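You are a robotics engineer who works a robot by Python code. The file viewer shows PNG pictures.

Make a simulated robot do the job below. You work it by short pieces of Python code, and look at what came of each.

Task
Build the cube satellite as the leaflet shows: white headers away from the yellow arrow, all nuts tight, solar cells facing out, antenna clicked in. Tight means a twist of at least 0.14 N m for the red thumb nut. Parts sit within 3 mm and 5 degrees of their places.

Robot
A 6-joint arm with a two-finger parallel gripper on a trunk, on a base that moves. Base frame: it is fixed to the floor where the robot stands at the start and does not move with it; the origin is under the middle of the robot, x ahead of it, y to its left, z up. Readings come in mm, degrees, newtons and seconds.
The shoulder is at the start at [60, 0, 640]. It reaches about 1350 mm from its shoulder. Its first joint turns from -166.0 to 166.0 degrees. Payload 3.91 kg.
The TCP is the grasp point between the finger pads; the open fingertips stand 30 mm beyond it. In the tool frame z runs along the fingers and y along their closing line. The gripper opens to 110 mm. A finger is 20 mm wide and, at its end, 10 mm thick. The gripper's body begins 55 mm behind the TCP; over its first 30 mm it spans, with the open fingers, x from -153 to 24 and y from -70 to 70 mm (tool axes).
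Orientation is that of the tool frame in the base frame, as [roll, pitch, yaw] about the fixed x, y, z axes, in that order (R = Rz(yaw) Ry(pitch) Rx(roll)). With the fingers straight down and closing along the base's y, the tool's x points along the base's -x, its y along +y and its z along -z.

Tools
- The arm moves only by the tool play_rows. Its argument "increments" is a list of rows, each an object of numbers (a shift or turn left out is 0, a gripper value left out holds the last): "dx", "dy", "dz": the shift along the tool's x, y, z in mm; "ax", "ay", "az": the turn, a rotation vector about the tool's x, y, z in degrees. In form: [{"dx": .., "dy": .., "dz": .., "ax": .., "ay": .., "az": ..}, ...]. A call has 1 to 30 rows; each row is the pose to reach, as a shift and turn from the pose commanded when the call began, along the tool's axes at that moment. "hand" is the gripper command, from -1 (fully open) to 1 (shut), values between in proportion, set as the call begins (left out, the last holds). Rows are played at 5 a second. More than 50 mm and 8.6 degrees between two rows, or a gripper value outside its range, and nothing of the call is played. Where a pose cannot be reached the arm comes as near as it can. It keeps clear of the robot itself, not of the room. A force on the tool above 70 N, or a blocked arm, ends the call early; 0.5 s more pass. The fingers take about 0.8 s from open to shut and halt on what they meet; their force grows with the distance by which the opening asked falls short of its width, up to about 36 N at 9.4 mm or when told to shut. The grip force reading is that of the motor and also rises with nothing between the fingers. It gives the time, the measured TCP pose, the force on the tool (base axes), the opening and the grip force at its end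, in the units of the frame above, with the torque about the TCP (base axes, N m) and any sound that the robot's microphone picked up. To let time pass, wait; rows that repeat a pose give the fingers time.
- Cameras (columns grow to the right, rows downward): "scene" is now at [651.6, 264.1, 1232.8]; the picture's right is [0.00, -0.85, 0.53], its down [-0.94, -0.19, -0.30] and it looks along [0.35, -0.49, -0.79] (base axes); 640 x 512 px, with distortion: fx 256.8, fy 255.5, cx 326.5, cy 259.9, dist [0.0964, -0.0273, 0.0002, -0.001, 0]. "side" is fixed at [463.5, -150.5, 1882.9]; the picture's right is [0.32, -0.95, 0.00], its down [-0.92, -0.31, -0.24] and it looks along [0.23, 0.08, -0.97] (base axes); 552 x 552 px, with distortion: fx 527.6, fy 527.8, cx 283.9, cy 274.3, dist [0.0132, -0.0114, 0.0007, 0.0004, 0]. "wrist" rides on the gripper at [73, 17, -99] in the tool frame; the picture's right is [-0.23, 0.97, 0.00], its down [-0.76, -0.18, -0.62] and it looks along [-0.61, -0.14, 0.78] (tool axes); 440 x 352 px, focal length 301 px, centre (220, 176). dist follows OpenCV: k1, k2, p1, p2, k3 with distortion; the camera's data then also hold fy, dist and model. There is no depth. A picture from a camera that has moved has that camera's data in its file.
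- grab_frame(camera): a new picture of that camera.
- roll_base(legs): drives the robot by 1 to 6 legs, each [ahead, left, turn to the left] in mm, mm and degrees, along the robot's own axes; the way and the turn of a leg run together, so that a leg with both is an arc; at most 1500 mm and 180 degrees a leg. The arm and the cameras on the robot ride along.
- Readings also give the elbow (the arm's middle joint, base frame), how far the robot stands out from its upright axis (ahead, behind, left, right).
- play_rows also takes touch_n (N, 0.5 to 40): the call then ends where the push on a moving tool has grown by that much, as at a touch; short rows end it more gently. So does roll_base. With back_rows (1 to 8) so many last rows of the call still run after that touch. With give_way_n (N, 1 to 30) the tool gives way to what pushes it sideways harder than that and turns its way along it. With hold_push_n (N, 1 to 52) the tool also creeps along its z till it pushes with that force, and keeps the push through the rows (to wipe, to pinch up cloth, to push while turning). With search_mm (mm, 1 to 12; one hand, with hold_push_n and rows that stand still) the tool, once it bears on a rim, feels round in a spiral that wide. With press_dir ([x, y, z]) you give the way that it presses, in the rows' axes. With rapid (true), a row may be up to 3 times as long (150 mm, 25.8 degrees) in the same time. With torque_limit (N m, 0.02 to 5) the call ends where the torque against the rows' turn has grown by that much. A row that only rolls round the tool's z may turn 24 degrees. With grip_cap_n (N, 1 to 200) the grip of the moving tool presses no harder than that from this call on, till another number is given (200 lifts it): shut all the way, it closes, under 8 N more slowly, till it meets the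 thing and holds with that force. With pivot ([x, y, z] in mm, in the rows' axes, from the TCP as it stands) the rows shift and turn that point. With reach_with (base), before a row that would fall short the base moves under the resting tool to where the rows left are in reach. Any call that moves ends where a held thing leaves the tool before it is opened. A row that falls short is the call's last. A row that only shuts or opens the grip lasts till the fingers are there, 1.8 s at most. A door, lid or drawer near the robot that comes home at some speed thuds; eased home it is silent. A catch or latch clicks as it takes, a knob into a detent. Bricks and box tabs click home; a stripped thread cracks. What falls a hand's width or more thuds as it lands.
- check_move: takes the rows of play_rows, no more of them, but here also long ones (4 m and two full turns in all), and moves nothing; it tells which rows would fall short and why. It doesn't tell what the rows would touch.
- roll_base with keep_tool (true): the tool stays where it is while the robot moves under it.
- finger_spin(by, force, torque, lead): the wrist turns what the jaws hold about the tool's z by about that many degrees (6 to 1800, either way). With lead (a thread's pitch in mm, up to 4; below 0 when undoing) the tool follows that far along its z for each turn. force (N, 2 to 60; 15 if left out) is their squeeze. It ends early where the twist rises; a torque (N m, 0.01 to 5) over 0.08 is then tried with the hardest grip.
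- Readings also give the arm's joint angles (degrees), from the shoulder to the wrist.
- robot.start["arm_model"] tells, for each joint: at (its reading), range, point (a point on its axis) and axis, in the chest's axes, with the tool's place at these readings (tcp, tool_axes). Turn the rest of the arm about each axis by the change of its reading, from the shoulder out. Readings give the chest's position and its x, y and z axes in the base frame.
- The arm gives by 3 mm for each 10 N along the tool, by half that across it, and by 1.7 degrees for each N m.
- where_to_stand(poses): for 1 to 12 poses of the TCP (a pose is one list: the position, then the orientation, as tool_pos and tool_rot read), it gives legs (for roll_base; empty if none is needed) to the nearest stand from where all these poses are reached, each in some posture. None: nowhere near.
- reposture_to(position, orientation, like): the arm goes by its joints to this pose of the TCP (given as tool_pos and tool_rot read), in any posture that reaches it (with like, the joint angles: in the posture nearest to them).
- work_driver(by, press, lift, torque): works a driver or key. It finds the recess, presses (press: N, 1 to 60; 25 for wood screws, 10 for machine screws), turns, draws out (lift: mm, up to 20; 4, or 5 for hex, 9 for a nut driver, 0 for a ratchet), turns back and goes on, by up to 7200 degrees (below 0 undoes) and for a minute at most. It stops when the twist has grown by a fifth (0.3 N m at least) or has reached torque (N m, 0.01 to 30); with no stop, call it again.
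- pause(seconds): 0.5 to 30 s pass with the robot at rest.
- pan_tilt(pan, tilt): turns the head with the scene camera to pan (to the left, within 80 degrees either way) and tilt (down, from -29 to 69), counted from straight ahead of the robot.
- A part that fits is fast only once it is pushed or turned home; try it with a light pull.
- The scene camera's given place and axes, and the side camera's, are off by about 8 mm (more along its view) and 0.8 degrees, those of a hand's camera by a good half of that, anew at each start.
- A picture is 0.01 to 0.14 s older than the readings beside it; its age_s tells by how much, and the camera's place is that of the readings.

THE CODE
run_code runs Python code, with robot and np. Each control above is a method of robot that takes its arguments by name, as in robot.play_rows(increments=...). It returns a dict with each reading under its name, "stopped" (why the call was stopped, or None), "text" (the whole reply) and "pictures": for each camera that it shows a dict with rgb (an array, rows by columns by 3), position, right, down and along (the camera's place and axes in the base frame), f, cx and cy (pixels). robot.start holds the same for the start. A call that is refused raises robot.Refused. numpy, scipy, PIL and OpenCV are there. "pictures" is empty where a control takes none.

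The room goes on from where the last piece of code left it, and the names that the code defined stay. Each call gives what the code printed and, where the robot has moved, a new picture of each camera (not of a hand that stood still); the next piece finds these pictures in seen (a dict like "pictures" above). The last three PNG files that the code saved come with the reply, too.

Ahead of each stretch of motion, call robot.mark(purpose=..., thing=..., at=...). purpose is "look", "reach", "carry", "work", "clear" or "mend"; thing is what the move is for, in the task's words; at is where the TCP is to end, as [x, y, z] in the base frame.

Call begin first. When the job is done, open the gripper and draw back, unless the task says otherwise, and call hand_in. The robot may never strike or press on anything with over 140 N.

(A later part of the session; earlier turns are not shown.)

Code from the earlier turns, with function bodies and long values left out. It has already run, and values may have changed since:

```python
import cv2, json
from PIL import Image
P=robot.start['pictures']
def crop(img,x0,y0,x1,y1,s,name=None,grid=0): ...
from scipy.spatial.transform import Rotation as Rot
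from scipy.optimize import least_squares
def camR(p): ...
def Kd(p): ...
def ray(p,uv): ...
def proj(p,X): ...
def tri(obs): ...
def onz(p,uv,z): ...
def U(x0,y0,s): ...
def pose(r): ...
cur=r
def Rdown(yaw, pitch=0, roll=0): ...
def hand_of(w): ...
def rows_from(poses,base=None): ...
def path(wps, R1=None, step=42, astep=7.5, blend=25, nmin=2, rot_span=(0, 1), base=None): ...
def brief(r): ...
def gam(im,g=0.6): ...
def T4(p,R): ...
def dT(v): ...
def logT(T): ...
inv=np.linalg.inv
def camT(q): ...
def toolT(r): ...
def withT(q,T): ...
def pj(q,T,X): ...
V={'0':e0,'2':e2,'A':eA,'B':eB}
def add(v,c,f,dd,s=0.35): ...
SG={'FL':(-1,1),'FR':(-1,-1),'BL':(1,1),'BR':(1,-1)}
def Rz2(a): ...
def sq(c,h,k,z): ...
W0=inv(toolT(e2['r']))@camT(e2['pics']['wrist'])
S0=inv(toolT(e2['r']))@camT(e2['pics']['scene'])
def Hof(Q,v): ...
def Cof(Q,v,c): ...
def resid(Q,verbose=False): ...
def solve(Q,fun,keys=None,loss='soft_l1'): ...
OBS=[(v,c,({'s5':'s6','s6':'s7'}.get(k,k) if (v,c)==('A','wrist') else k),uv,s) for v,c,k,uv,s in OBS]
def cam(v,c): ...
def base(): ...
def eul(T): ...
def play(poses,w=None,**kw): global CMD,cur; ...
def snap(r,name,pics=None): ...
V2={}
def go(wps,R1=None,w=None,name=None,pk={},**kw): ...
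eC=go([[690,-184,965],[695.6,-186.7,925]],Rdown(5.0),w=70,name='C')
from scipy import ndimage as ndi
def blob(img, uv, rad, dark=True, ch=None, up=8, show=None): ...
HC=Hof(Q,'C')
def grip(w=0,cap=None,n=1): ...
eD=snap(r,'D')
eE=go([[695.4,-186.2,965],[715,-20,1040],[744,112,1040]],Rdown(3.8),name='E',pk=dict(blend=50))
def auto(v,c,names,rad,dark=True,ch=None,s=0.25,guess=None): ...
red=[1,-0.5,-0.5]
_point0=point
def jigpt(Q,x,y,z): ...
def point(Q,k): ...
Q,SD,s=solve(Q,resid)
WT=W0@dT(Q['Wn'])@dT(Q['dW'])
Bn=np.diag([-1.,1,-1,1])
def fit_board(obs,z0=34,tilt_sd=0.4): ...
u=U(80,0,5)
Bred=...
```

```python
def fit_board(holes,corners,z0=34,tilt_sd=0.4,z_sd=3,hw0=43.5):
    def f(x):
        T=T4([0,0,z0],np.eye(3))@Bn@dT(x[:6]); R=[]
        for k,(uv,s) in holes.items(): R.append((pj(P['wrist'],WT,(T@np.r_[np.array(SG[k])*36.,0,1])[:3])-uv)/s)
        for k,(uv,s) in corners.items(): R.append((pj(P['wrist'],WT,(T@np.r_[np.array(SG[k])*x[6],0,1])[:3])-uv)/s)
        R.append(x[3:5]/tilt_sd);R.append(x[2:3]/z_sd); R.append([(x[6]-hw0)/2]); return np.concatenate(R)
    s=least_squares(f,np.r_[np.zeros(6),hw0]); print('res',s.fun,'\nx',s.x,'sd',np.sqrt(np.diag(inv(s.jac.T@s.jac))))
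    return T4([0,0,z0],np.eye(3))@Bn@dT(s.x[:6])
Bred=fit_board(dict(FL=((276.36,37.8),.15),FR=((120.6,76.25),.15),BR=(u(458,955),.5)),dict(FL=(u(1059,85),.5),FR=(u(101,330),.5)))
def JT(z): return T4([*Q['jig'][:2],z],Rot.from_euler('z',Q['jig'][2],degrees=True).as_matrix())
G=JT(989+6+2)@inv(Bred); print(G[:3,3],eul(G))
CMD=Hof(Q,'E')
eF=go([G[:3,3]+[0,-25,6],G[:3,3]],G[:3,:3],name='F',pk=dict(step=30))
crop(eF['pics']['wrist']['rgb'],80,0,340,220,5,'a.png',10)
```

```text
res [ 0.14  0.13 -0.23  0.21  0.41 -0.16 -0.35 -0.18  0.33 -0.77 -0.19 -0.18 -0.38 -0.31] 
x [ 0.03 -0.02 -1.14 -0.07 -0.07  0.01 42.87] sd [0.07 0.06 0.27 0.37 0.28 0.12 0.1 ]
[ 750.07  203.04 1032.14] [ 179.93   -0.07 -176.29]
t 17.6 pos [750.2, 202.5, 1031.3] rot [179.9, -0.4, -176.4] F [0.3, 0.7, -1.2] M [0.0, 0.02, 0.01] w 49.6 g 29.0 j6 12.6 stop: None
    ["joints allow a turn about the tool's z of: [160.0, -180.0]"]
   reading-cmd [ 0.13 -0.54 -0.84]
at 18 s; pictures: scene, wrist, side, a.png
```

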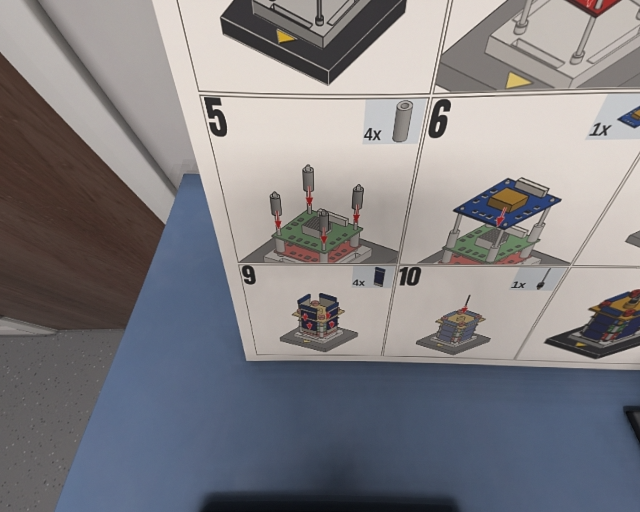

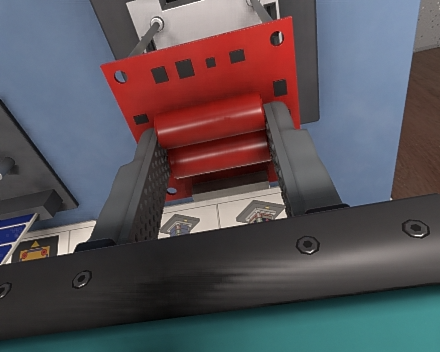

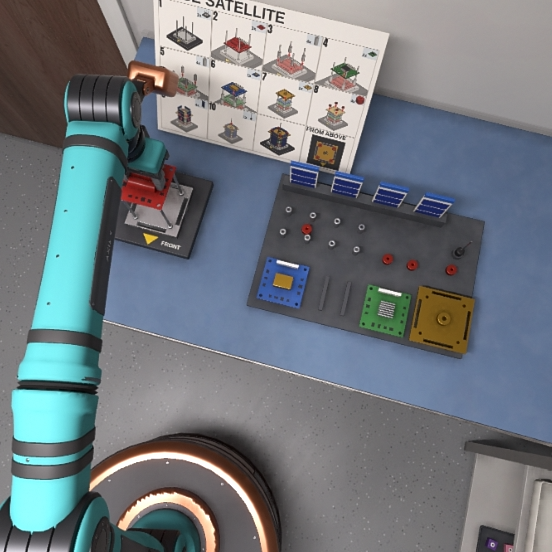

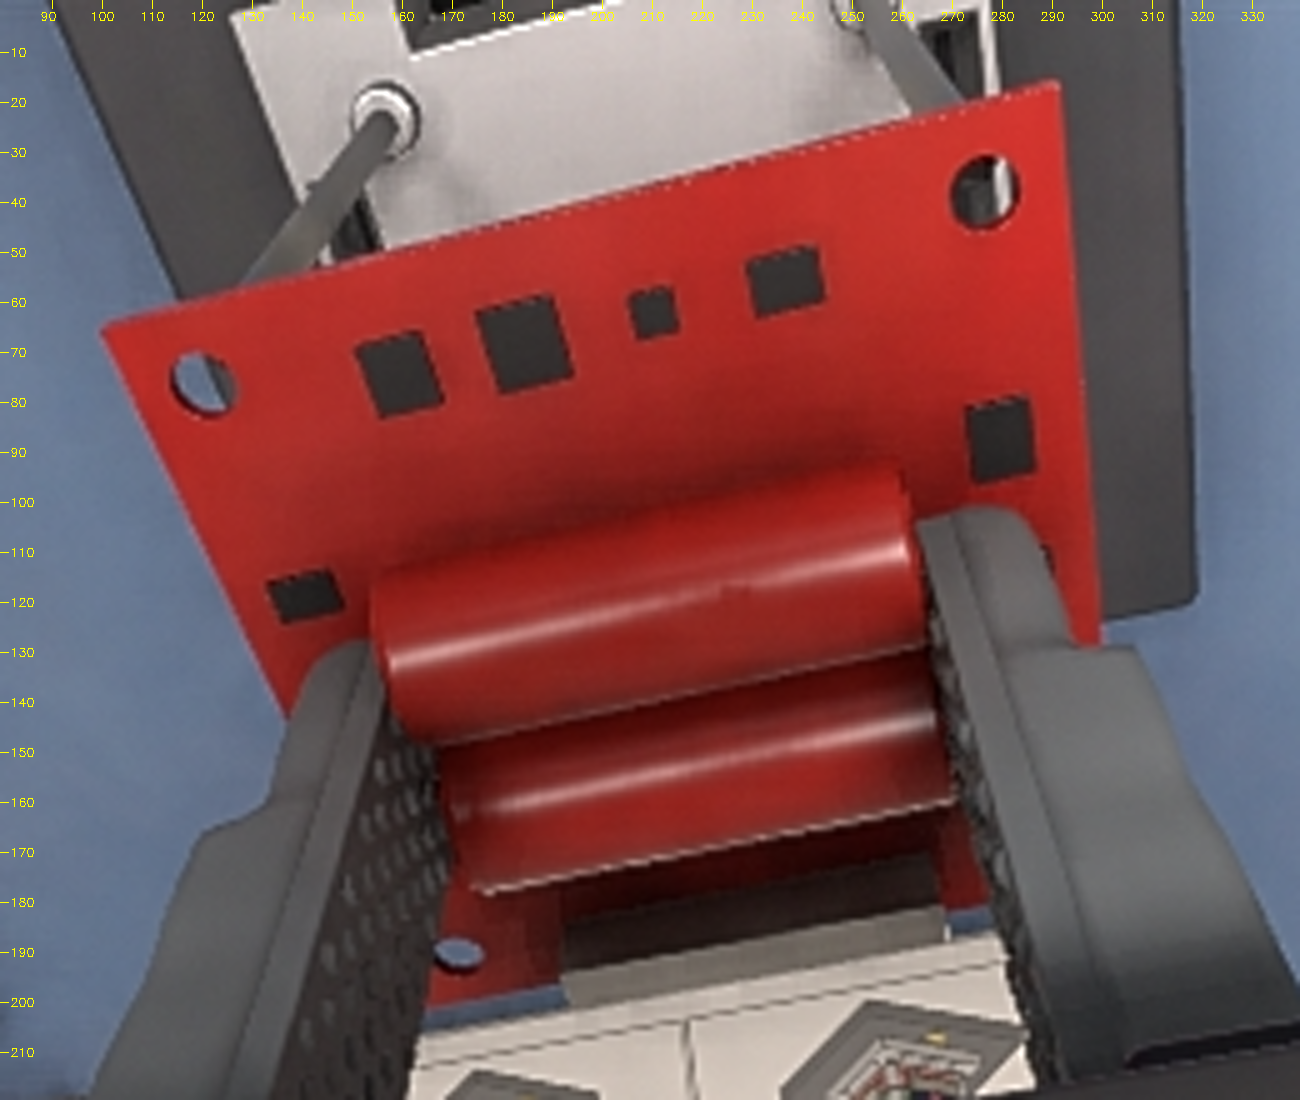

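```python
WN=W0@dT(Q['Wn']); SN=S0@dT(Q['Sn']); ST=SN@dT(Q['dS'])
def meanH(e):
    H=toolT(e['r']); d=[np.zeros(6),logT(inv(H)@camT(e['pics']['wrist'])@inv(WN)),logT(inv(H)@camT(e['pics']['scene'])@inv(SN))]
    return H@dT(np.average(d,0,weights=[1,1,0.9]))
def samp(img,pts):
    return np.stack([ndi.map_coordinates(img[...,k].astype(float),[pts[...,1],pts[...,0]],order=3,mode='nearest') for k in range(3)],-1)
def edge_at(img,uv,n,t,rng=2.5,L=1.5):
    s=np.arange(-rng-1,rng+1.01,0.125); a=np.linspace(-L,L,5)
    pts=uv+s[:,None,None]*n+a[None,:,None]*t
    x0,y0=np.floor(pts.reshape(-1,2).min(0)-4).astype(int); x1,y1=np.ceil(pts.reshape(-1,2).max(0)+5).astype(int)
    if x0<-3 or y0<-3 or x1>img.shape[1]+4 or y1>img.shape[0]+4: return None
    x0=max(x0,0);y0=max(y0,0)
    pr=samp(img[y0:y1,x0:x1],pts-[x0,y0]).mean(1); g=np.linalg.norm(ndi.gaussian_filter1d(pr,3,axis=0,order=1,mode='nearest'),axis=1)*8
    m=np.abs(s)<=rng; i=np.argmax(np.where(m,g,-1))
    if not(m[i-1] and m[i+1]): return None
    d=0.5*(g[i-1]-g[i+1])/(g[i-1]-2*g[i]+g[i+1]-1e-9)
    return s[i]+d*0.125,g[i]
def cyl_obs(e,H,c,X0,X1,rad,n=8,rng=2.5,gmin=8):
    # centre-line points of a cylinder between X0 and X1 from both outline edges
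    q=e['pics'][c]; T=H@(WT if c=='wrist' else ST); out=[]
    ax=(X1-X0)/np.linalg.norm(X1-X0)
    for f in np.linspace(0,1,n):
        X=X0+(X1-X0)*f; sdir=np.cross(ax,X-T[:3,3]); sdir/=np.linalg.norm(sdir)
        uv=pj(q,T,X); t=pj(q,T,X+ax)-uv; t/=np.linalg.norm(t); nn=np.array([-t[1],t[0]])
        es=[]
        for sg in(1,-1):
            ue=pj(q,T,X+sg*rad*sdir); o=edge_at(q['rgb'],ue,nn,t,rng)
            if o is not None and o[1]>gmin: es.append((o[0],(ue-uv)@nn))
        if len(es)==2:
            out.append(dict(f=f,X=X,uv=uv+nn*(es[0][0]+es[1][0])/2,n=nn,off=(es[0][0]+es[1][0])/2,wr=abs(es[0][0]+es[0][1]-es[1][0]-es[1][1])/abs(es[0][1]-es[1][1])))
    return out
def rodxy(k): return sq(Q['jig'],36.,k,0)[:2]
def rod_obs(e,H,k,z0,z1,n=8,c='wrist',rad=2.5,**kw):
    o=cyl_obs(e,H,c,np.r_[rodxy(k),z0],np.r_[rodxy(k),z1],rad,n,**kw)
    print(k,[(round(a['X'][2]),round(a['off'],2),round(a['wr'],2)) for a in o]); return [a for a in o if abs(a['wr']-1)<0.18]
def locate(e,pts=(),lines=(),H=None,sp=0.6,sr=0.08,c='wrist'):
    H0=meanH(e); q=e['pics'][c]; CT=WT if c=='wrist' else ST
    def f(x):
        T=H0@dT(x)@CT; R=[x/np.r_[[sp]*3,[sr]*3]]
        for X,uv,s in pts: R.append((pj(q,T,X)-uv)/s)
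        for a in lines: R.append([(pj(q,T,a['X'])-a['uv'])@a['n']/a.get('s',0.35)])
        return np.concatenate(R)
    s=least_squares(f,np.zeros(6),loss='soft_l1',f_scale=1.5); H=H0@dT(s.x)
    print('locate: corr',s.x,'sd',np.sqrt(np.diag(inv(s.jac.T@s.jac))),'maxres',np.abs(s.fun[6:]).max().round(1)); print('  H',H[:3,3],eul(H),'H-cmd',H[:3,3]-e['cmd'][:3,3])
    return H
H=meanH(eF);print(H[:3,3],eul(H))
L=rod_obs(eF,H,'FR',900,955)+rod_obs(eF,H,'FL',915,955,5)
HF=locate(eF,[(point(Q,'colFR'),u(384,115),.4),(point(Q,'plFR'),u(229,17),.5),(point(Q,'ZFiR'),u(411,62),.6)],L)
print('board in jig frame',logT(inv(JT(989))@HF@Bred))
```

```text
[ 750.49  202.81 1031.9 ] [ 179.87   -0.4  -176.3 ]
FR [(900, np.float64(-1.11), np.float64(1.26)), (908, np.float64(0.13), np.float64(0.99)), (916, np.float64(0.3), np.float64(0.95)), (924, np.float64(-1.06), np.float64(1.27)), (931, np.float64(0.42), np.float64(1.02)), (939, np.float64(0.16), np.float64(0.94)), (947, np.float64(-0.16), np.float64(1.13)), (955, np.float64(-0.03), np.float64(1.09))]
FL [(925, np.float64(-0.09), np.float64(0.95)), (935, np.float64(-0.49), np.float64(1.01)), (945, np.float64(-0.41), np.float64(1.0)), (955, np.float64(-0.39), np.float64(0.98))]
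locate: corr [-0.15 -0.14 -0.03 -0.02 -0.02  0.  ] sd [0.16 0.15 0.53 0.07 0.08 0.08] maxres 4.7
  H [ 750.64  202.68 1031.93] [ 179.85   -0.38 -176.3 ] H-cmd [ 0.57 -0.36 -0.21]
board in jig frame [ 0.36 -0.35  7.79  0.07  0.31 -0.01]
at 18 s; pictures: none, as the robot has not moved
```

```python
CMD=HF.copy()
G=JT(892.1)@inv(Bred); print(G[:3,3],eul(G))
def line(p0,p1,R,step=5):
    n=max(1,int(np.ceil(np.linalg.norm(np.array(p1)-p0)/step))); return [(np.array(p0)+(np.array(p1)-p0)*(i+1)/n,R) for i in range(n)]
gx=G[:3,3]
ps=[(np.r_[gx[:2],1029],G[:3,:3])]+line(np.r_[gx[:2],1029],np.r_[gx[:2],1017],G[:3,:3],3)+line(np.r_[gx[:2],1017],np.r_[gx[:2],932],G[:3,:3],5)+line(np.r_[gx[:2],932],np.r_[gx[:2],924],G[:3,:3],2)
r=play(ps,touch_n=8)
eG=snap(r,'G')
```

```text
[750.07 203.04 927.24] [ 179.93   -0.07 -176.29]
t 23.7 pos [750.8, 200.6, 927.9] rot [-180.0, 0.0, -176.3] F [-0.1, 0.2, -0.8] M [0.03, -0.05, 0.03] w 49.6 g 28.7 j6 12.7 stop: stopped in row 26: the force on the tool changed by as much as was asked; the commanded pose now lies on the row's line, as far along as the tool got
    ["joints allow a turn about the tool's z of: [160.0, -180.0]", "stopped in row 26: the force on the tool changed by as much as was asked; the commanded pose now lies on the row's line, as far along as the tool got"]
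   CMD reset from reading
at 24 s; pictures: scene, wrist, side
```

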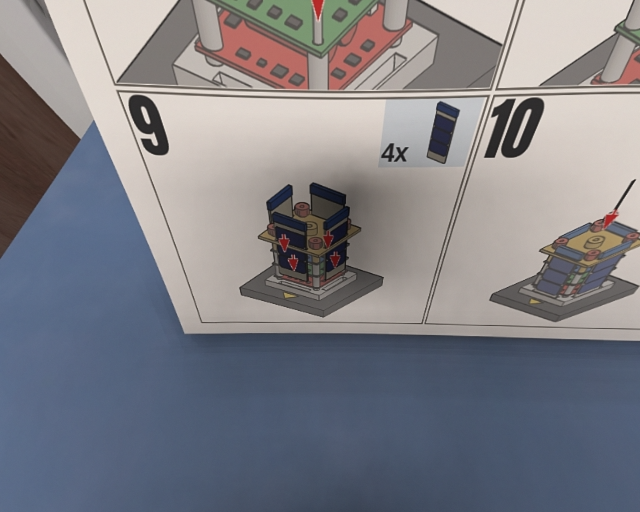

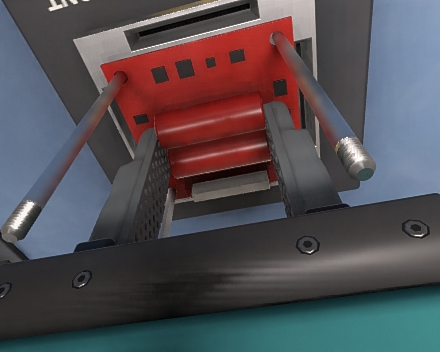

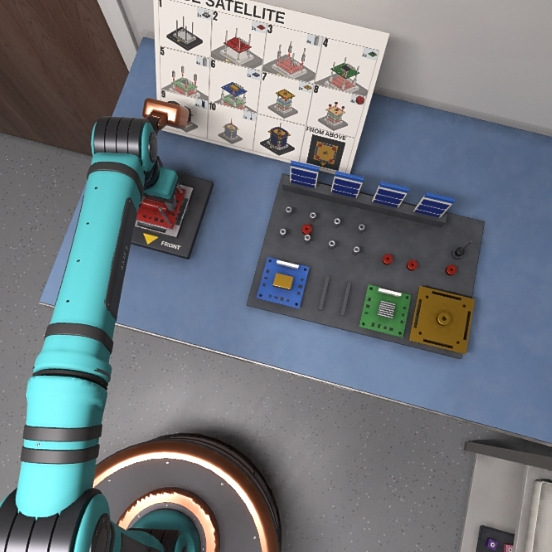

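```python
CMD=T4(np.r_[gx[:2],meanH(eG)[2,3]],G[:3,:3]); print(meanH(eG)[:3,3])
def play(poses,w=None,**kw):
    global cur,CMD
    if w is not None: kw['hand']=hand_of(w)
    b0=base()
    r=robot.play_rows(increments=rows_from(poses,b0),**kw); cur=r; brief(r)
    if r['stopped'] and "row's line" in r['stopped']:
        import re
        i=int(re.search(r'row (\d+)',r['stopped']).group(1))-1
        allp=[b0]+list(poses); a,b=allp[i][0],allp[i+1][0]; m=np.array(r['tool_pos'])
        f=(m-a)@(b-a)/max((b-a)@(b-a),1e-9); CMD=T4(a+f*(b-a),allp[i+1][1]); print('   CMD on line',CMD[:3,3])
    elif r['stopped'] or 'hold_push_n' in kw or 'give_way_n' in kw: CMD=toolT(r); print('   CMD reset from reading')
    else: CMD=T4(*poses[-1]); print('   reading-cmd',r['tool_pos']-CMD[:3,3])
    return r
def brief(r):
    print('t',r['t'],'pos',r['tool_pos'],'rot',r['tool_rot'],'F',r['contact_force'],'M',r['moment'],'w',r['width'],'g',r['grasp_force'],'j6',r['joint angles'][-1],'stop:',r['stopped'])
    ex=[l for l in r['text'].split('\n') if l.split(':')[0] not in('t','tool_pos','tool_rot','contact_force','moment','width','grasp_force','joint angles','elbow','robot x, y, heading','stands out','chest position','chest axes','head pan, tilt',"joints allow a turn about the tool's z of") and l!=r['stopped']]
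    if ex: print('   ',ex)
robot.mark(purpose='clear',thing='head camera clear of the solar panels',at=[750,203,928])
r=robot.pan_tilt(pan=-79,tilt=-28); brief(r); print(r['head pan, tilt'],r['stands out']); cur=r
eG2=snap(r,'G2')
Hs=inv(meanH(eG))@camT(eG2['pics']['scene']); print(Hs)
crop(eG2['pics']['side']['rgb'],100,70,230,260,6,'a.png',10)
crop(eG['pics']['side']['rgb'],100,70,230,260,6,'b.png',10)
```

```text
[750.49 202.03 928.26]
t 25.6 pos [750.7, 200.6, 928.1] rot [-180.0, -0.1, -176.3] F [1.2, 0.4, -1.5] M [0.01, 0.02, 0.01] w 49.6 g 28.9 j6 12.7 stop: None
[-78.9, -27.9] [916.0, 305.0, 305.0, 305.0]
[[  -0.      0.88   -0.47 -154.51]
 [  -0.19   -0.46   -0.87  -74.95]
 [  -0.98    0.09    0.17 -114.96]
 [   0.      0.      0.      1.  ]]
at 26 s; pictures: scene, wrist, side, a.png, b.png
```

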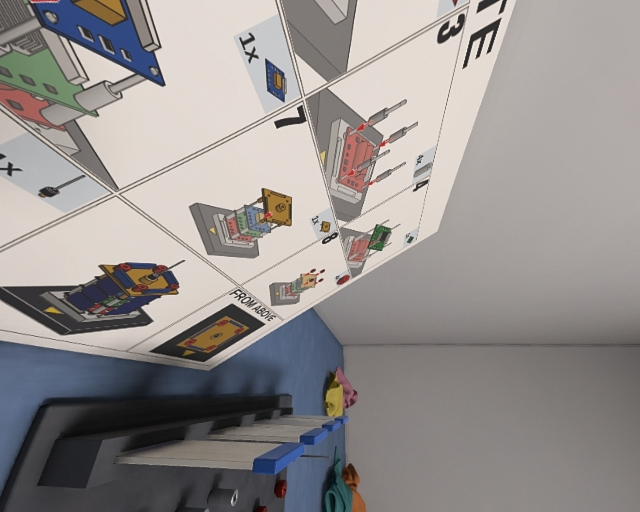

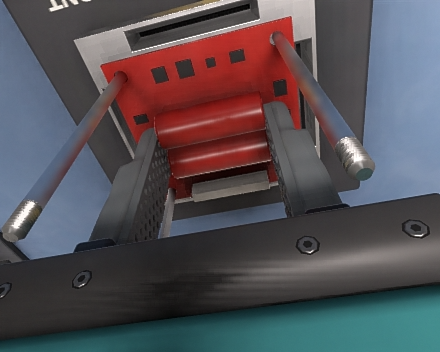

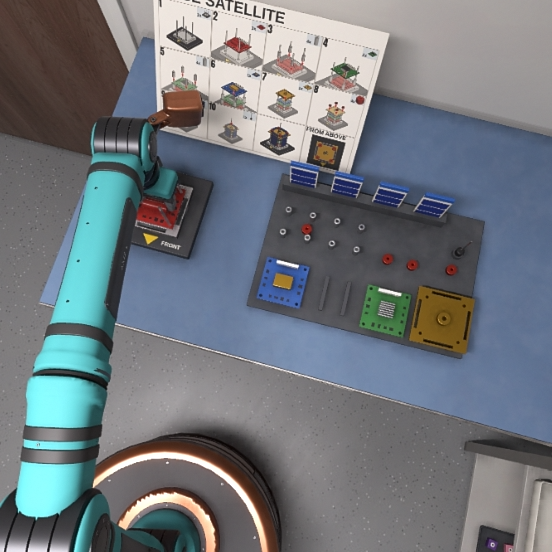

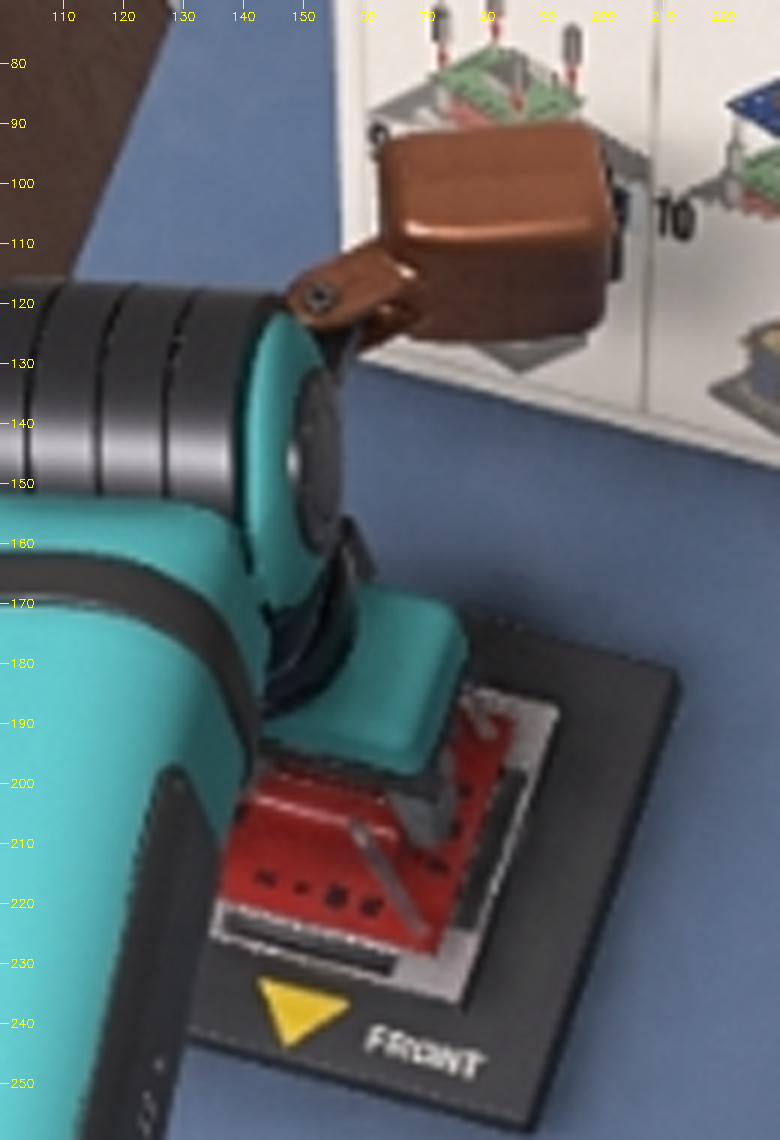

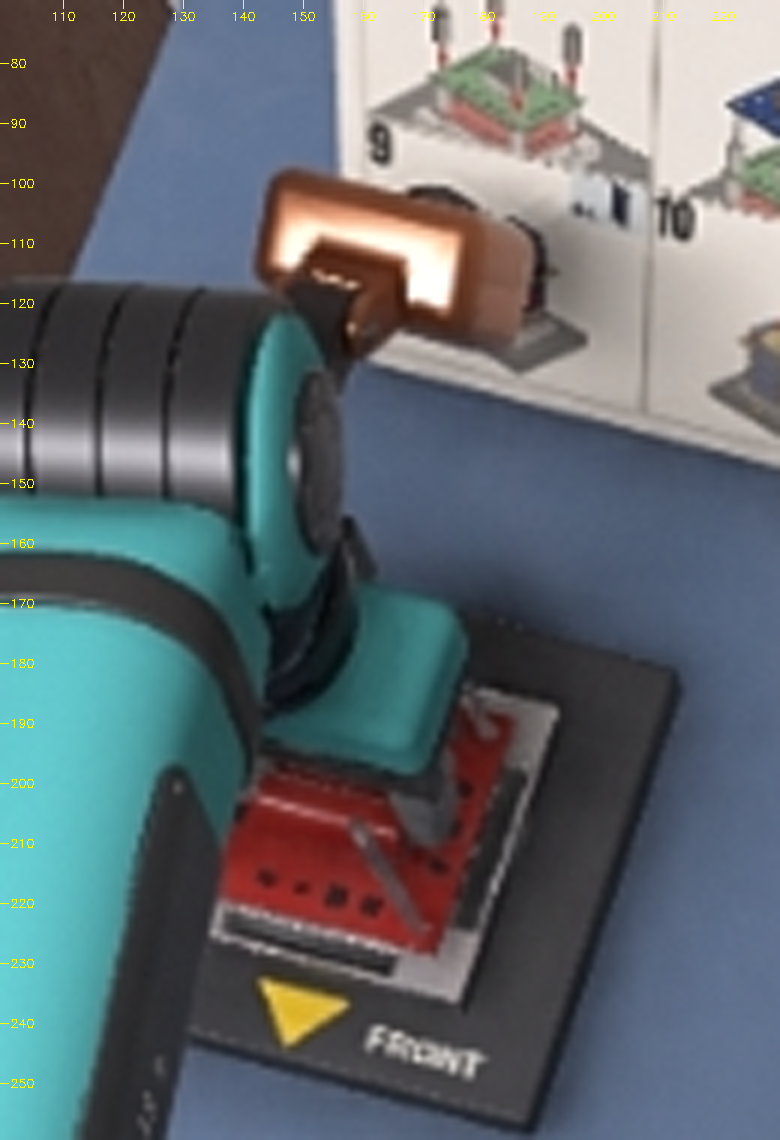

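```python
SNs=[inv(meanH(eG))@camT(eG2['pics']['scene'])]
def meanH(e):
    H=toolT(e['r']); d=[np.zeros(6),logT(inv(H)@camT(e['pics']['wrist'])@inv(WN))]
    if 'sn' not in e:
        e['sn']=1; SNs.append(inv(H@dT(np.mean(d,0)))@camT(e['pics']['scene']))
    S=SNs[0]@dT(np.mean([logT(inv(SNs[0])@x) for x in SNs],0))
    d.append(logT(inv(H)@camT(e['pics']['scene'])@inv(S)))
    return H@dT(np.average(d,0,weights=[1,1,0.8]))
TILT=8
def Rsp(yaw): return Rdown(yaw,pitch=-TILT)
print(Rsp(4.4)[:,2])
YS=4.3
def sp_grasp(k):
    R=Rsp(YS); return np.r_[Q[k],Q['zs'][0]-4.75]-R[:,2]*25.2   # middle of the 9.5 mm of pad on the spacer
print(sp_grasp('s4'))
robot.mark(purpose='clear',thing='red board',at=[750,203,1035])
p0,R0=base(); g4=sp_grasp('s4')
ps=[(p0,R0)]+path([p0+[0,0,112],[g4[0]-8,g4[1]+50,1020],g4+[0,0,45]],Rsp(YS),base=base(),blend=35,rot_span=(0.35,0.9))
print(len(ps))
r=play(ps,w=61); e=snap(r,'s4a')
```

```text
[ 0.14  0.01 -0.99]
[777.11 -48.41 903.  ]
12
t 29.2 pos [779.7, -49.9, 948.6] rot [-179.8, 8.0, -175.7] F [0.1, 0.3, 0.3] M [0.0, 0.02, -0.03] w 60.6 g 0.1 j6 -8.8 stop: None
   reading-cmd [ 2.59 -1.49  0.6 ]
at 29 s; pictures: scene, wrist, side
```

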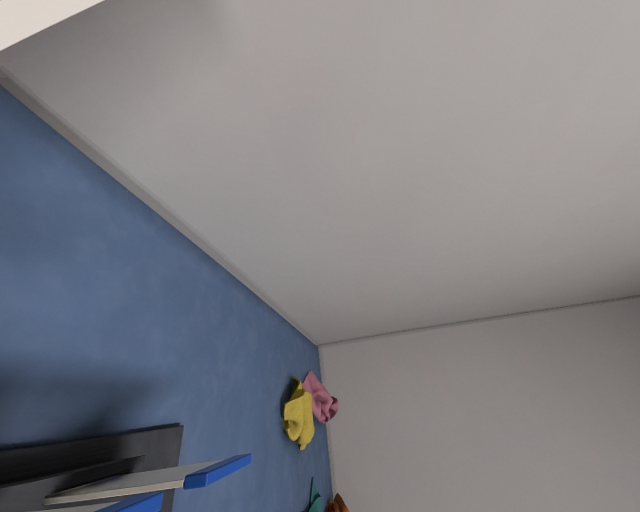

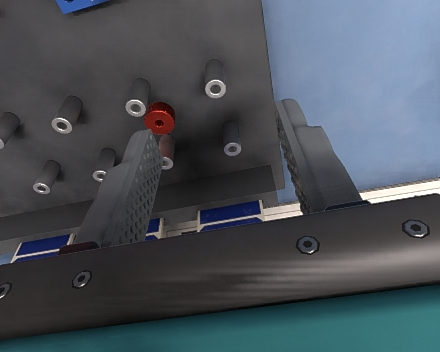

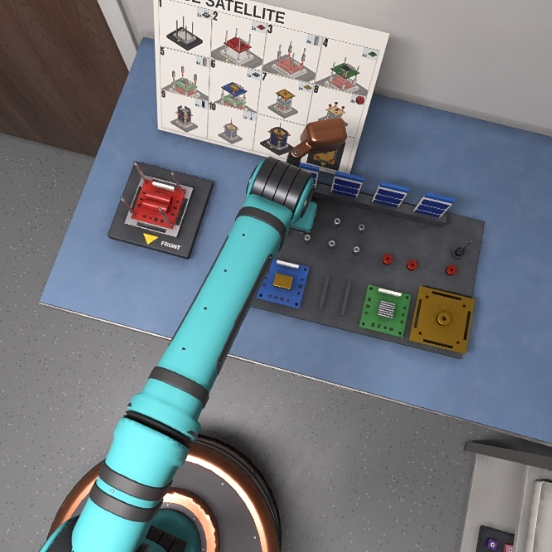

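```python
def ring_pts(e,H,names,s=0.25):
    q=e['pics']['wrist'];out=[]
    for k in names:
        X=point(Q,k); T=H@WT; g=pj(q,T,X); d=np.linalg.norm(X-T[:3,3]); rad=int(301*6/d*1.45+2)
        b_=blob(q['rgb'],g,rad,False,[.33]*3)
        print(k,g,None if b_ is None else (b_[0]-g,b_[1],round(b_[2],2)))
        if b_ is not None and 0.97<b_[2]<1.05 and b_[1].max()>0.8*301*12/d: out.append((X,b_[0],s))
    return out
H=meanH(e);print(H[:3,3],eul(H))
H=locate(e,ring_pts(e,H,['s4','s6','s0','s3']))
crop(e['pics']['wrist']['rgb'],20,50,260,210,5,'a.png',10)
```

```text
[779.66 -50.59 949.08] [-179.74    8.04 -175.7 ]
s4 [216.09  87.87] (array([-0.92,  0.51]), array([18.57, 20.63]), np.float64(1.01))
s6 [ 61.78 124.73] (array([-0.43,  0.35]), array([14.45, 21.39]), np.float64(1.01))
s0 [232.87 148.24] (array([-0.52,  0.48]), array([13.32, 17.45]), np.float64(1.01))
s3 [ 41.71 187.77] (array([-0.76,  0.06]), array([10.03, 17.13]), np.float64(1.01))
locate: corr [ 0.16  0.5   0.03  0.01  0.01 -0.04] sd [0.17 0.16 0.28 0.07 0.08 0.06] maxres 0.8
  H [779.47 -50.1  949.03] [-179.72    8.04 -175.65] H-cmd [ 2.36 -1.69  1.03]
at 29 s; pictures: a.png
```

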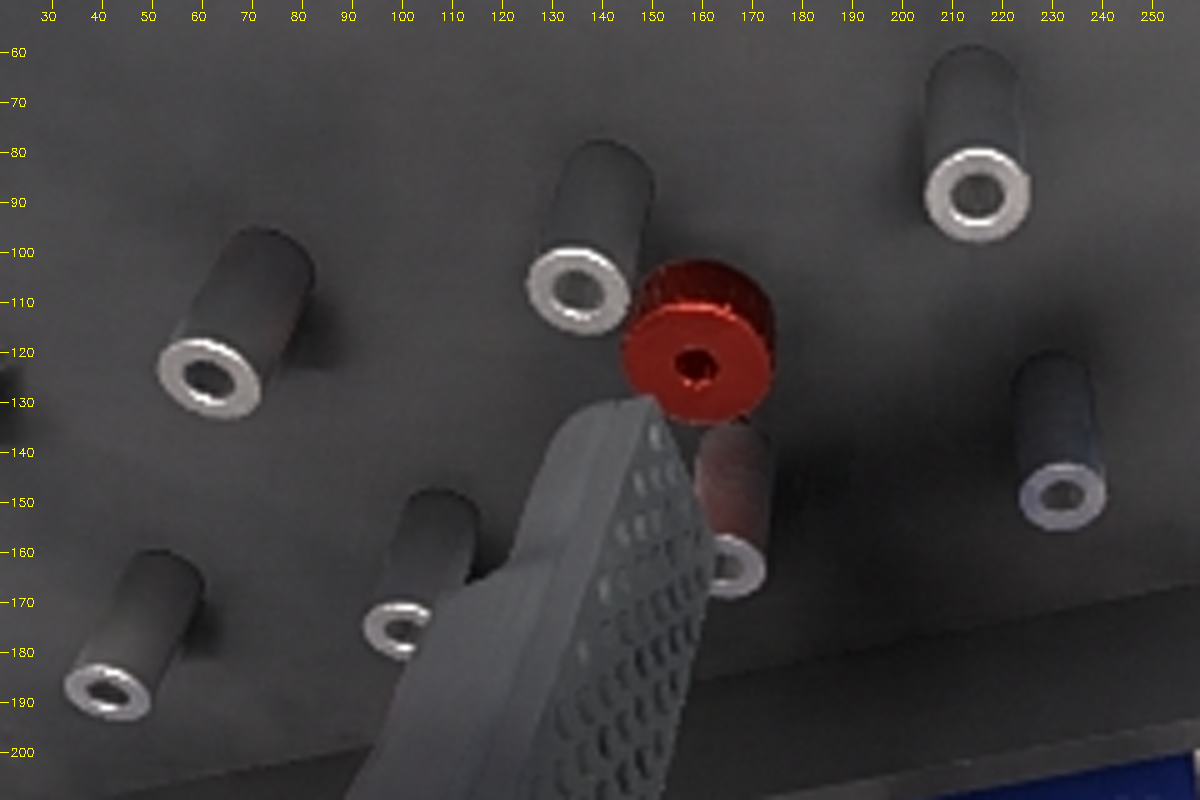

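```python
qq=withT(e['pics']['wrist'],H@WT); qq['cx']-=.5;qq['cy']-=.5
for L_ in(22,23,24,25,26):
    c_=np.r_[Q['s4'],Q['zs'][0]-L_]; th=np.linspace(0,2*np.pi,200); print(L_,proj(qq,c_+6*np.c_[np.cos(th),np.sin(th),0*th])[:,1].min())
CMD=H.copy()
robot.mark(purpose='reach',thing='spacer',at=g4.tolist())
go([g4+[0,0,20],g4],Rsp(YS),w=26,pk=dict(step=16))
r=grip(0,cap=25); e=snap(r,'s4g')
crop(e['pics']['wrist']['rgb'],150,60,290,200,7,'a.png',10)
```

```text
22 60.93551184644427
23 60.19189159046893
24 59.453761135404605
25 58.72105991187631
26 57.993728238265916
t 31.1 pos [774.3, -46.8, 901.9] rot [179.7, 8.1, -175.8] F [0.4, 0.0, -0.2] M [0.0, 0.02, -0.01] w 25.6 g 0.1 j6 -8.9 stop: None
   reading-cmd [-2.81  1.61 -1.1 ]
t 32.1 pos [775.8, -46.9, 902.6] rot [179.9, 7.9, -175.8] F [0.0, -1.3, 1.1] M [-0.08, 0.02, -0.02] w 11.0 g 22.6 j6 -8.8 stop: None
    ['mean force: [-0.17, -1.49, 0.47]']
   reading-cmd [-1.31  1.51 -0.4 ]
at 32 s; pictures: scene, wrist, side, a.png
```

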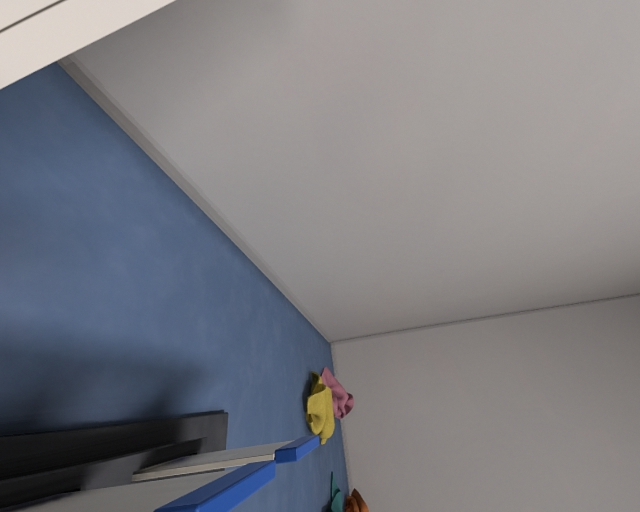

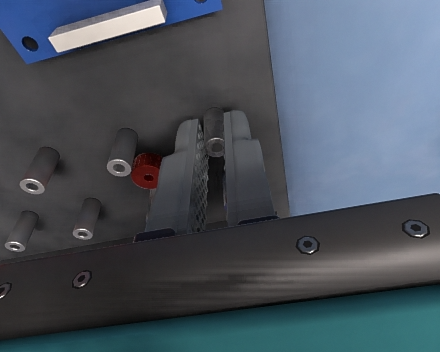

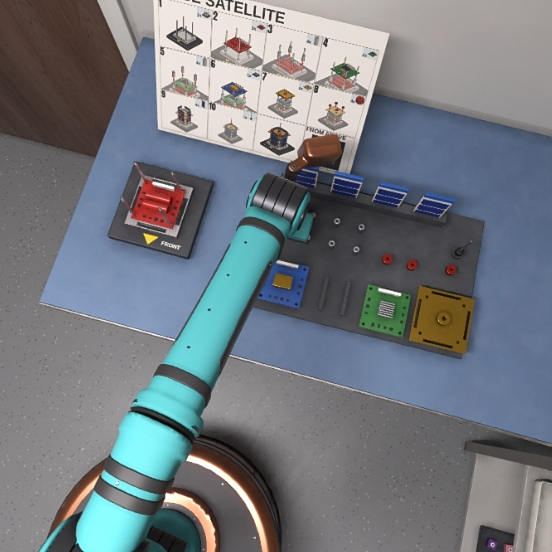

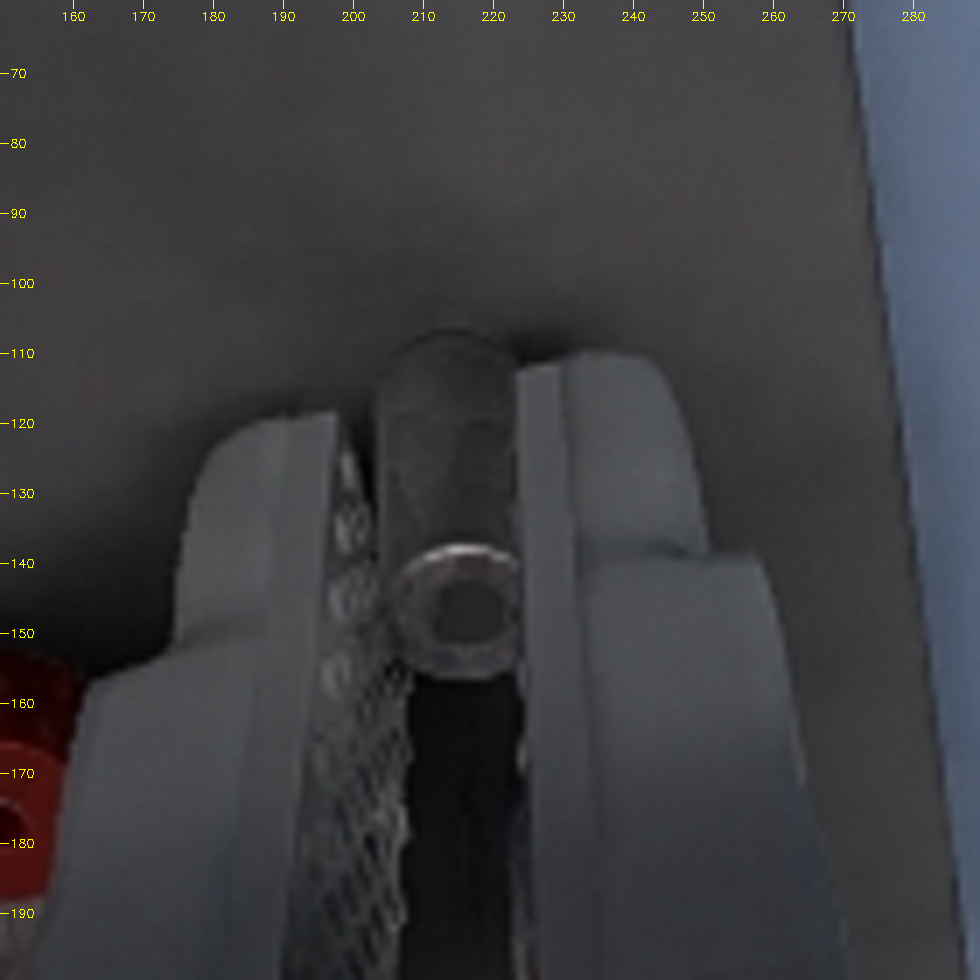

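```python
Hs4a=H.copy()
Hg=meanH(e); Hg=locate(e,ring_pts(e,Hg,['s5','s6','s2','s3']))
# exact command chain
HBr=T4([633.85,-110.54,1052.37],Rot.from_euler('xyz',[179.79,0.16,-175.39],degrees=True).as_matrix())
ch={}; ch['C']=eC['cmd']; ch['D']=ch['C']@inv(HC)@eD['cmd']; ch['E']=ch['C']@inv(HC)@eE['cmd']
ch['F']=ch['E']@inv(Hof(Q,'E'))@eF['cmd']; ch['s4a']=ch['F']@inv(HF)@V2['s4a']['cmd']; ch['s4g']=ch['s4a']@inv(Hs4a)@e['cmd']
true={'C':Hof(Q,'C'),'D':Hof(Q,'D'),'E':Hof(Q,'E'),'F':HF,'s4a':Hs4a,'s4g':Hg}
for k in ch: print(k,true[k][:3,3]-ch[k][:3,3],Rot.from_matrix(true[k][:3,:3]@ch[k][:3,:3].T).as_rotvec(degrees=True))
def qcam(e,H,c='wrist'):
    q=withT(e['pics'][c],H@WT); q['cx']-=.5;q['cy']-=.5; return q
def circ(c,r,n=60,R=np.eye(3)):
    th=np.linspace(0,2*np.pi,n); return np.array(c)+r*np.c_[np.cos(th),np.sin(th),0*th]@R.T
def overlay(e,H,curves,box=(150,60,290,200),s=7,name='a.png',g=0.6):
    im=crop(gam(e['pics']['wrist']['rgb'],g),*box,s,None,10); q=qcam(e,H)
    for C_ in curves:
        uv=(proj(q,np.atleast_2d(C_))-box[:2]+0.5)*s
        for a in uv[::1]: cv2.circle(im,(int(a[0]),int(a[1])),1,(0,255,0),-1)
    if name: Image.fromarray(im).save(name)
    return im
LS=25.
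def sp_inhand(k,Hg):
    top=np.r_[Q[k],Q['zs'][0]]; mid=inv(Hg)@np.r_[top-[0,0,4.75],1]; print('pad contact in tool',mid[:3])
    top=top-Hg[:3,1]*mid[1]
    return inv(Hg)@T4(top-[0,0,LS],Rot.from_euler('z',YS,degrees=True).as_matrix())   # frame at the spacer's foot
Sp=sp_inhand('s4',Hg); print(Sp)
def sp_curves(T): return [circ((T@[0,0,z,1])[:3],r_,40,T[:3,:3]) for z,r_ in((0,6),(LS,6),(LS,3.2))]
_=overlay(e,Hg,sp_curves(Hg@Sp))
```

```text
s5 [118.63 166.26] (array([-0.21,  1.  ]), array([17.04, 24.6 ]), np.float64(1.01))
s6 [ 31.78 185.11] (array([ 0.24, -2.31]), array([13.25, 22.78]), np.float64(0.24))
s2 [ 82.38 232.81] (array([-0.31,  0.66]), array([10.54, 19.42]), np.float64(1.01))
s3 [ 14.79 245.39] (array([-0.05, -2.87]), array([ 2.48, 13.38]), np.float64(0.81))
locate: corr [ 0.33  0.21  0.29 -0.   -0.   -0.01] sd [0.3  0.27 0.4  0.08 0.08 0.07] maxres 0.3
  H [775.3  -47.3  902.79] [ 179.84    7.99 -175.78] H-cmd [-1.81  1.11 -0.2 ]
C [-0.34  0.57 -1.7 ] [-0.02  0.21 -0.12]
D [-0.28  1.37 -0.93] [0.04 0.35 0.03]
E [-1.09  0.78 -1.72] [-0.02  0.06 -0.18]
F [-0.25  0.39 -1.96] [ 0.04  0.37 -0.19]
s4a [ 0.73 -1.34 -1.27] [-0.23  0.31 -0.19]
s4g [-1.33 -0.41 -1.47] [-0.07  0.33 -0.25]
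pad contact in tool [-1.74 -1.31 25.23]
[[-0.99  0.   -0.14  1.08]
 [ 0.    1.    0.   -0.06]
 [ 0.14  0.   -0.99 45.29]
 [ 0.    0.    0.    1.  ]]
at 32 s; pictures: a.png
```

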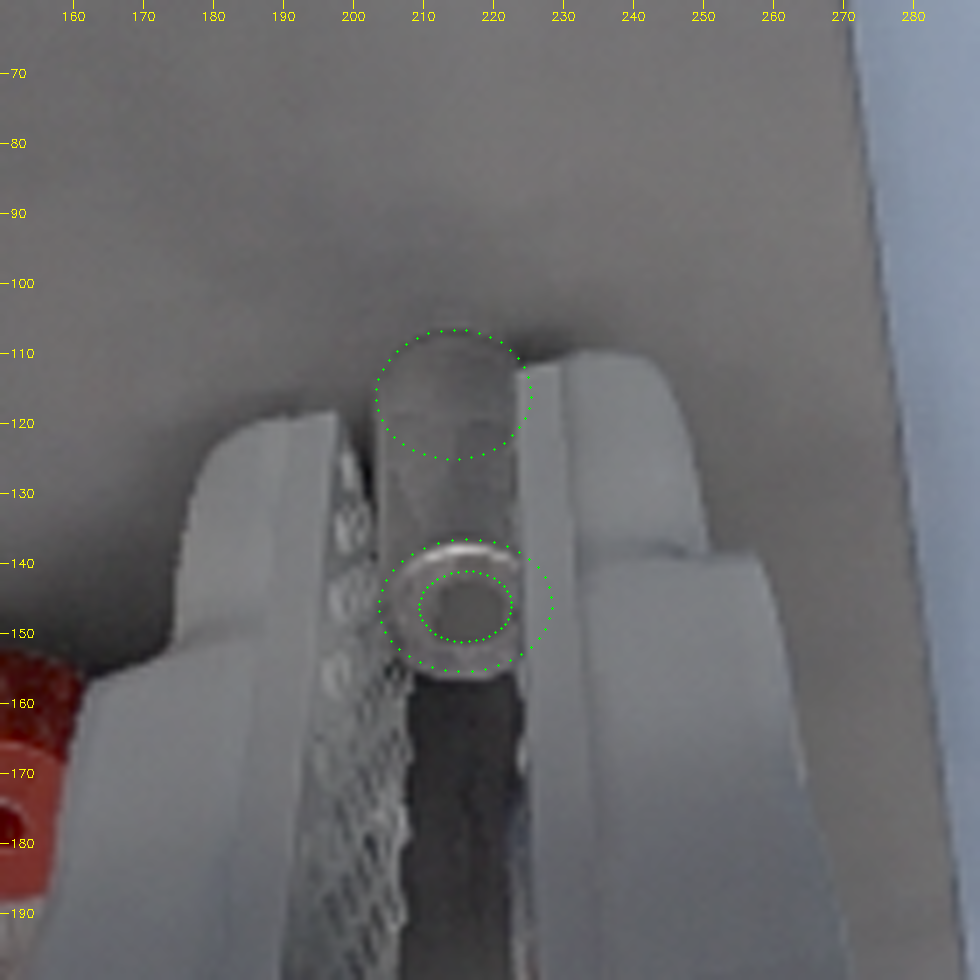

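```python
def blendCMD(H,k=0.3):
    global CMD
    d=H[:3,3]-CMD[:3,3]; rv=Rot.from_matrix(H[:3,:3]@CMD[:3,:3].T).as_rotvec()
    CMD=T4(CMD[:3,3]+k*d,Rot.from_rotvec(k*rv).as_matrix()@CMD[:3,:3])
CMD=T4(ch['s4g'][:3,3]+[-0.5,-0.1,-1.5],Rot.from_rotvec([-0.05,0.28,-0.17],degrees=True).as_matrix()@ch['s4g'][:3,:3]); print(CMD[:3,3],eul(CMD))
Sp[0,3]-=0.25
def over_rod(k,zfoot,S): return T4([*rodxy(k),zfoot],Rot.from_euler('z',YS,degrees=True).as_matrix())@inv(S)
def carry_sp(k,S,name):
    G=over_rod(k,989+12,S); p0,_=base(); g=G[:3,3]
    robot.mark(purpose='carry',thing='spacer',at=over_rod(k,ZSEAT,S)[:3,3].tolist())
    return go([p0+[0,0,70],[g[0],min(g[1]-70,110),g[2]+14],g+[0,0,10],g],G[:3,:3],name=name,pk=dict(blend=40))
ZSEAT=892.8
e=carry_sp('BR',Sp,'BR1h')
H=meanH(e);print(H[:3,3],eul(H))
def jig_curves():
    C=[]
    for k in SG:
        C+=[circ([*rodxy(k),989],1.5,16),np.c_[np.tile(rodxy(k),(20,1)),np.linspace(893,989,20)]]
    return C
_=overlay(e,H,sp_curves(H@Sp)+jig_curves(),(100,0,400,230),4.5,g=0.8)
```

```text
[776.13 -46.99 902.76] [ 179.82    8.05 -175.71]
t 34.7 pos [782.5, 170.5, 1045.1] rot [179.8, 7.9, -175.8] F [0.1, 0.0, 0.0] M [0.03, -0.01, -0.01] w 11.0 g 22.9 j6 9.4 stop: None
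   reading-cmd [-0.36  1.5  -0.86]
[ 783.09  169.32 1045.84] [ 179.83    7.95 -175.78]
at 35 s; pictures: scene, wrist, side, a.png
```

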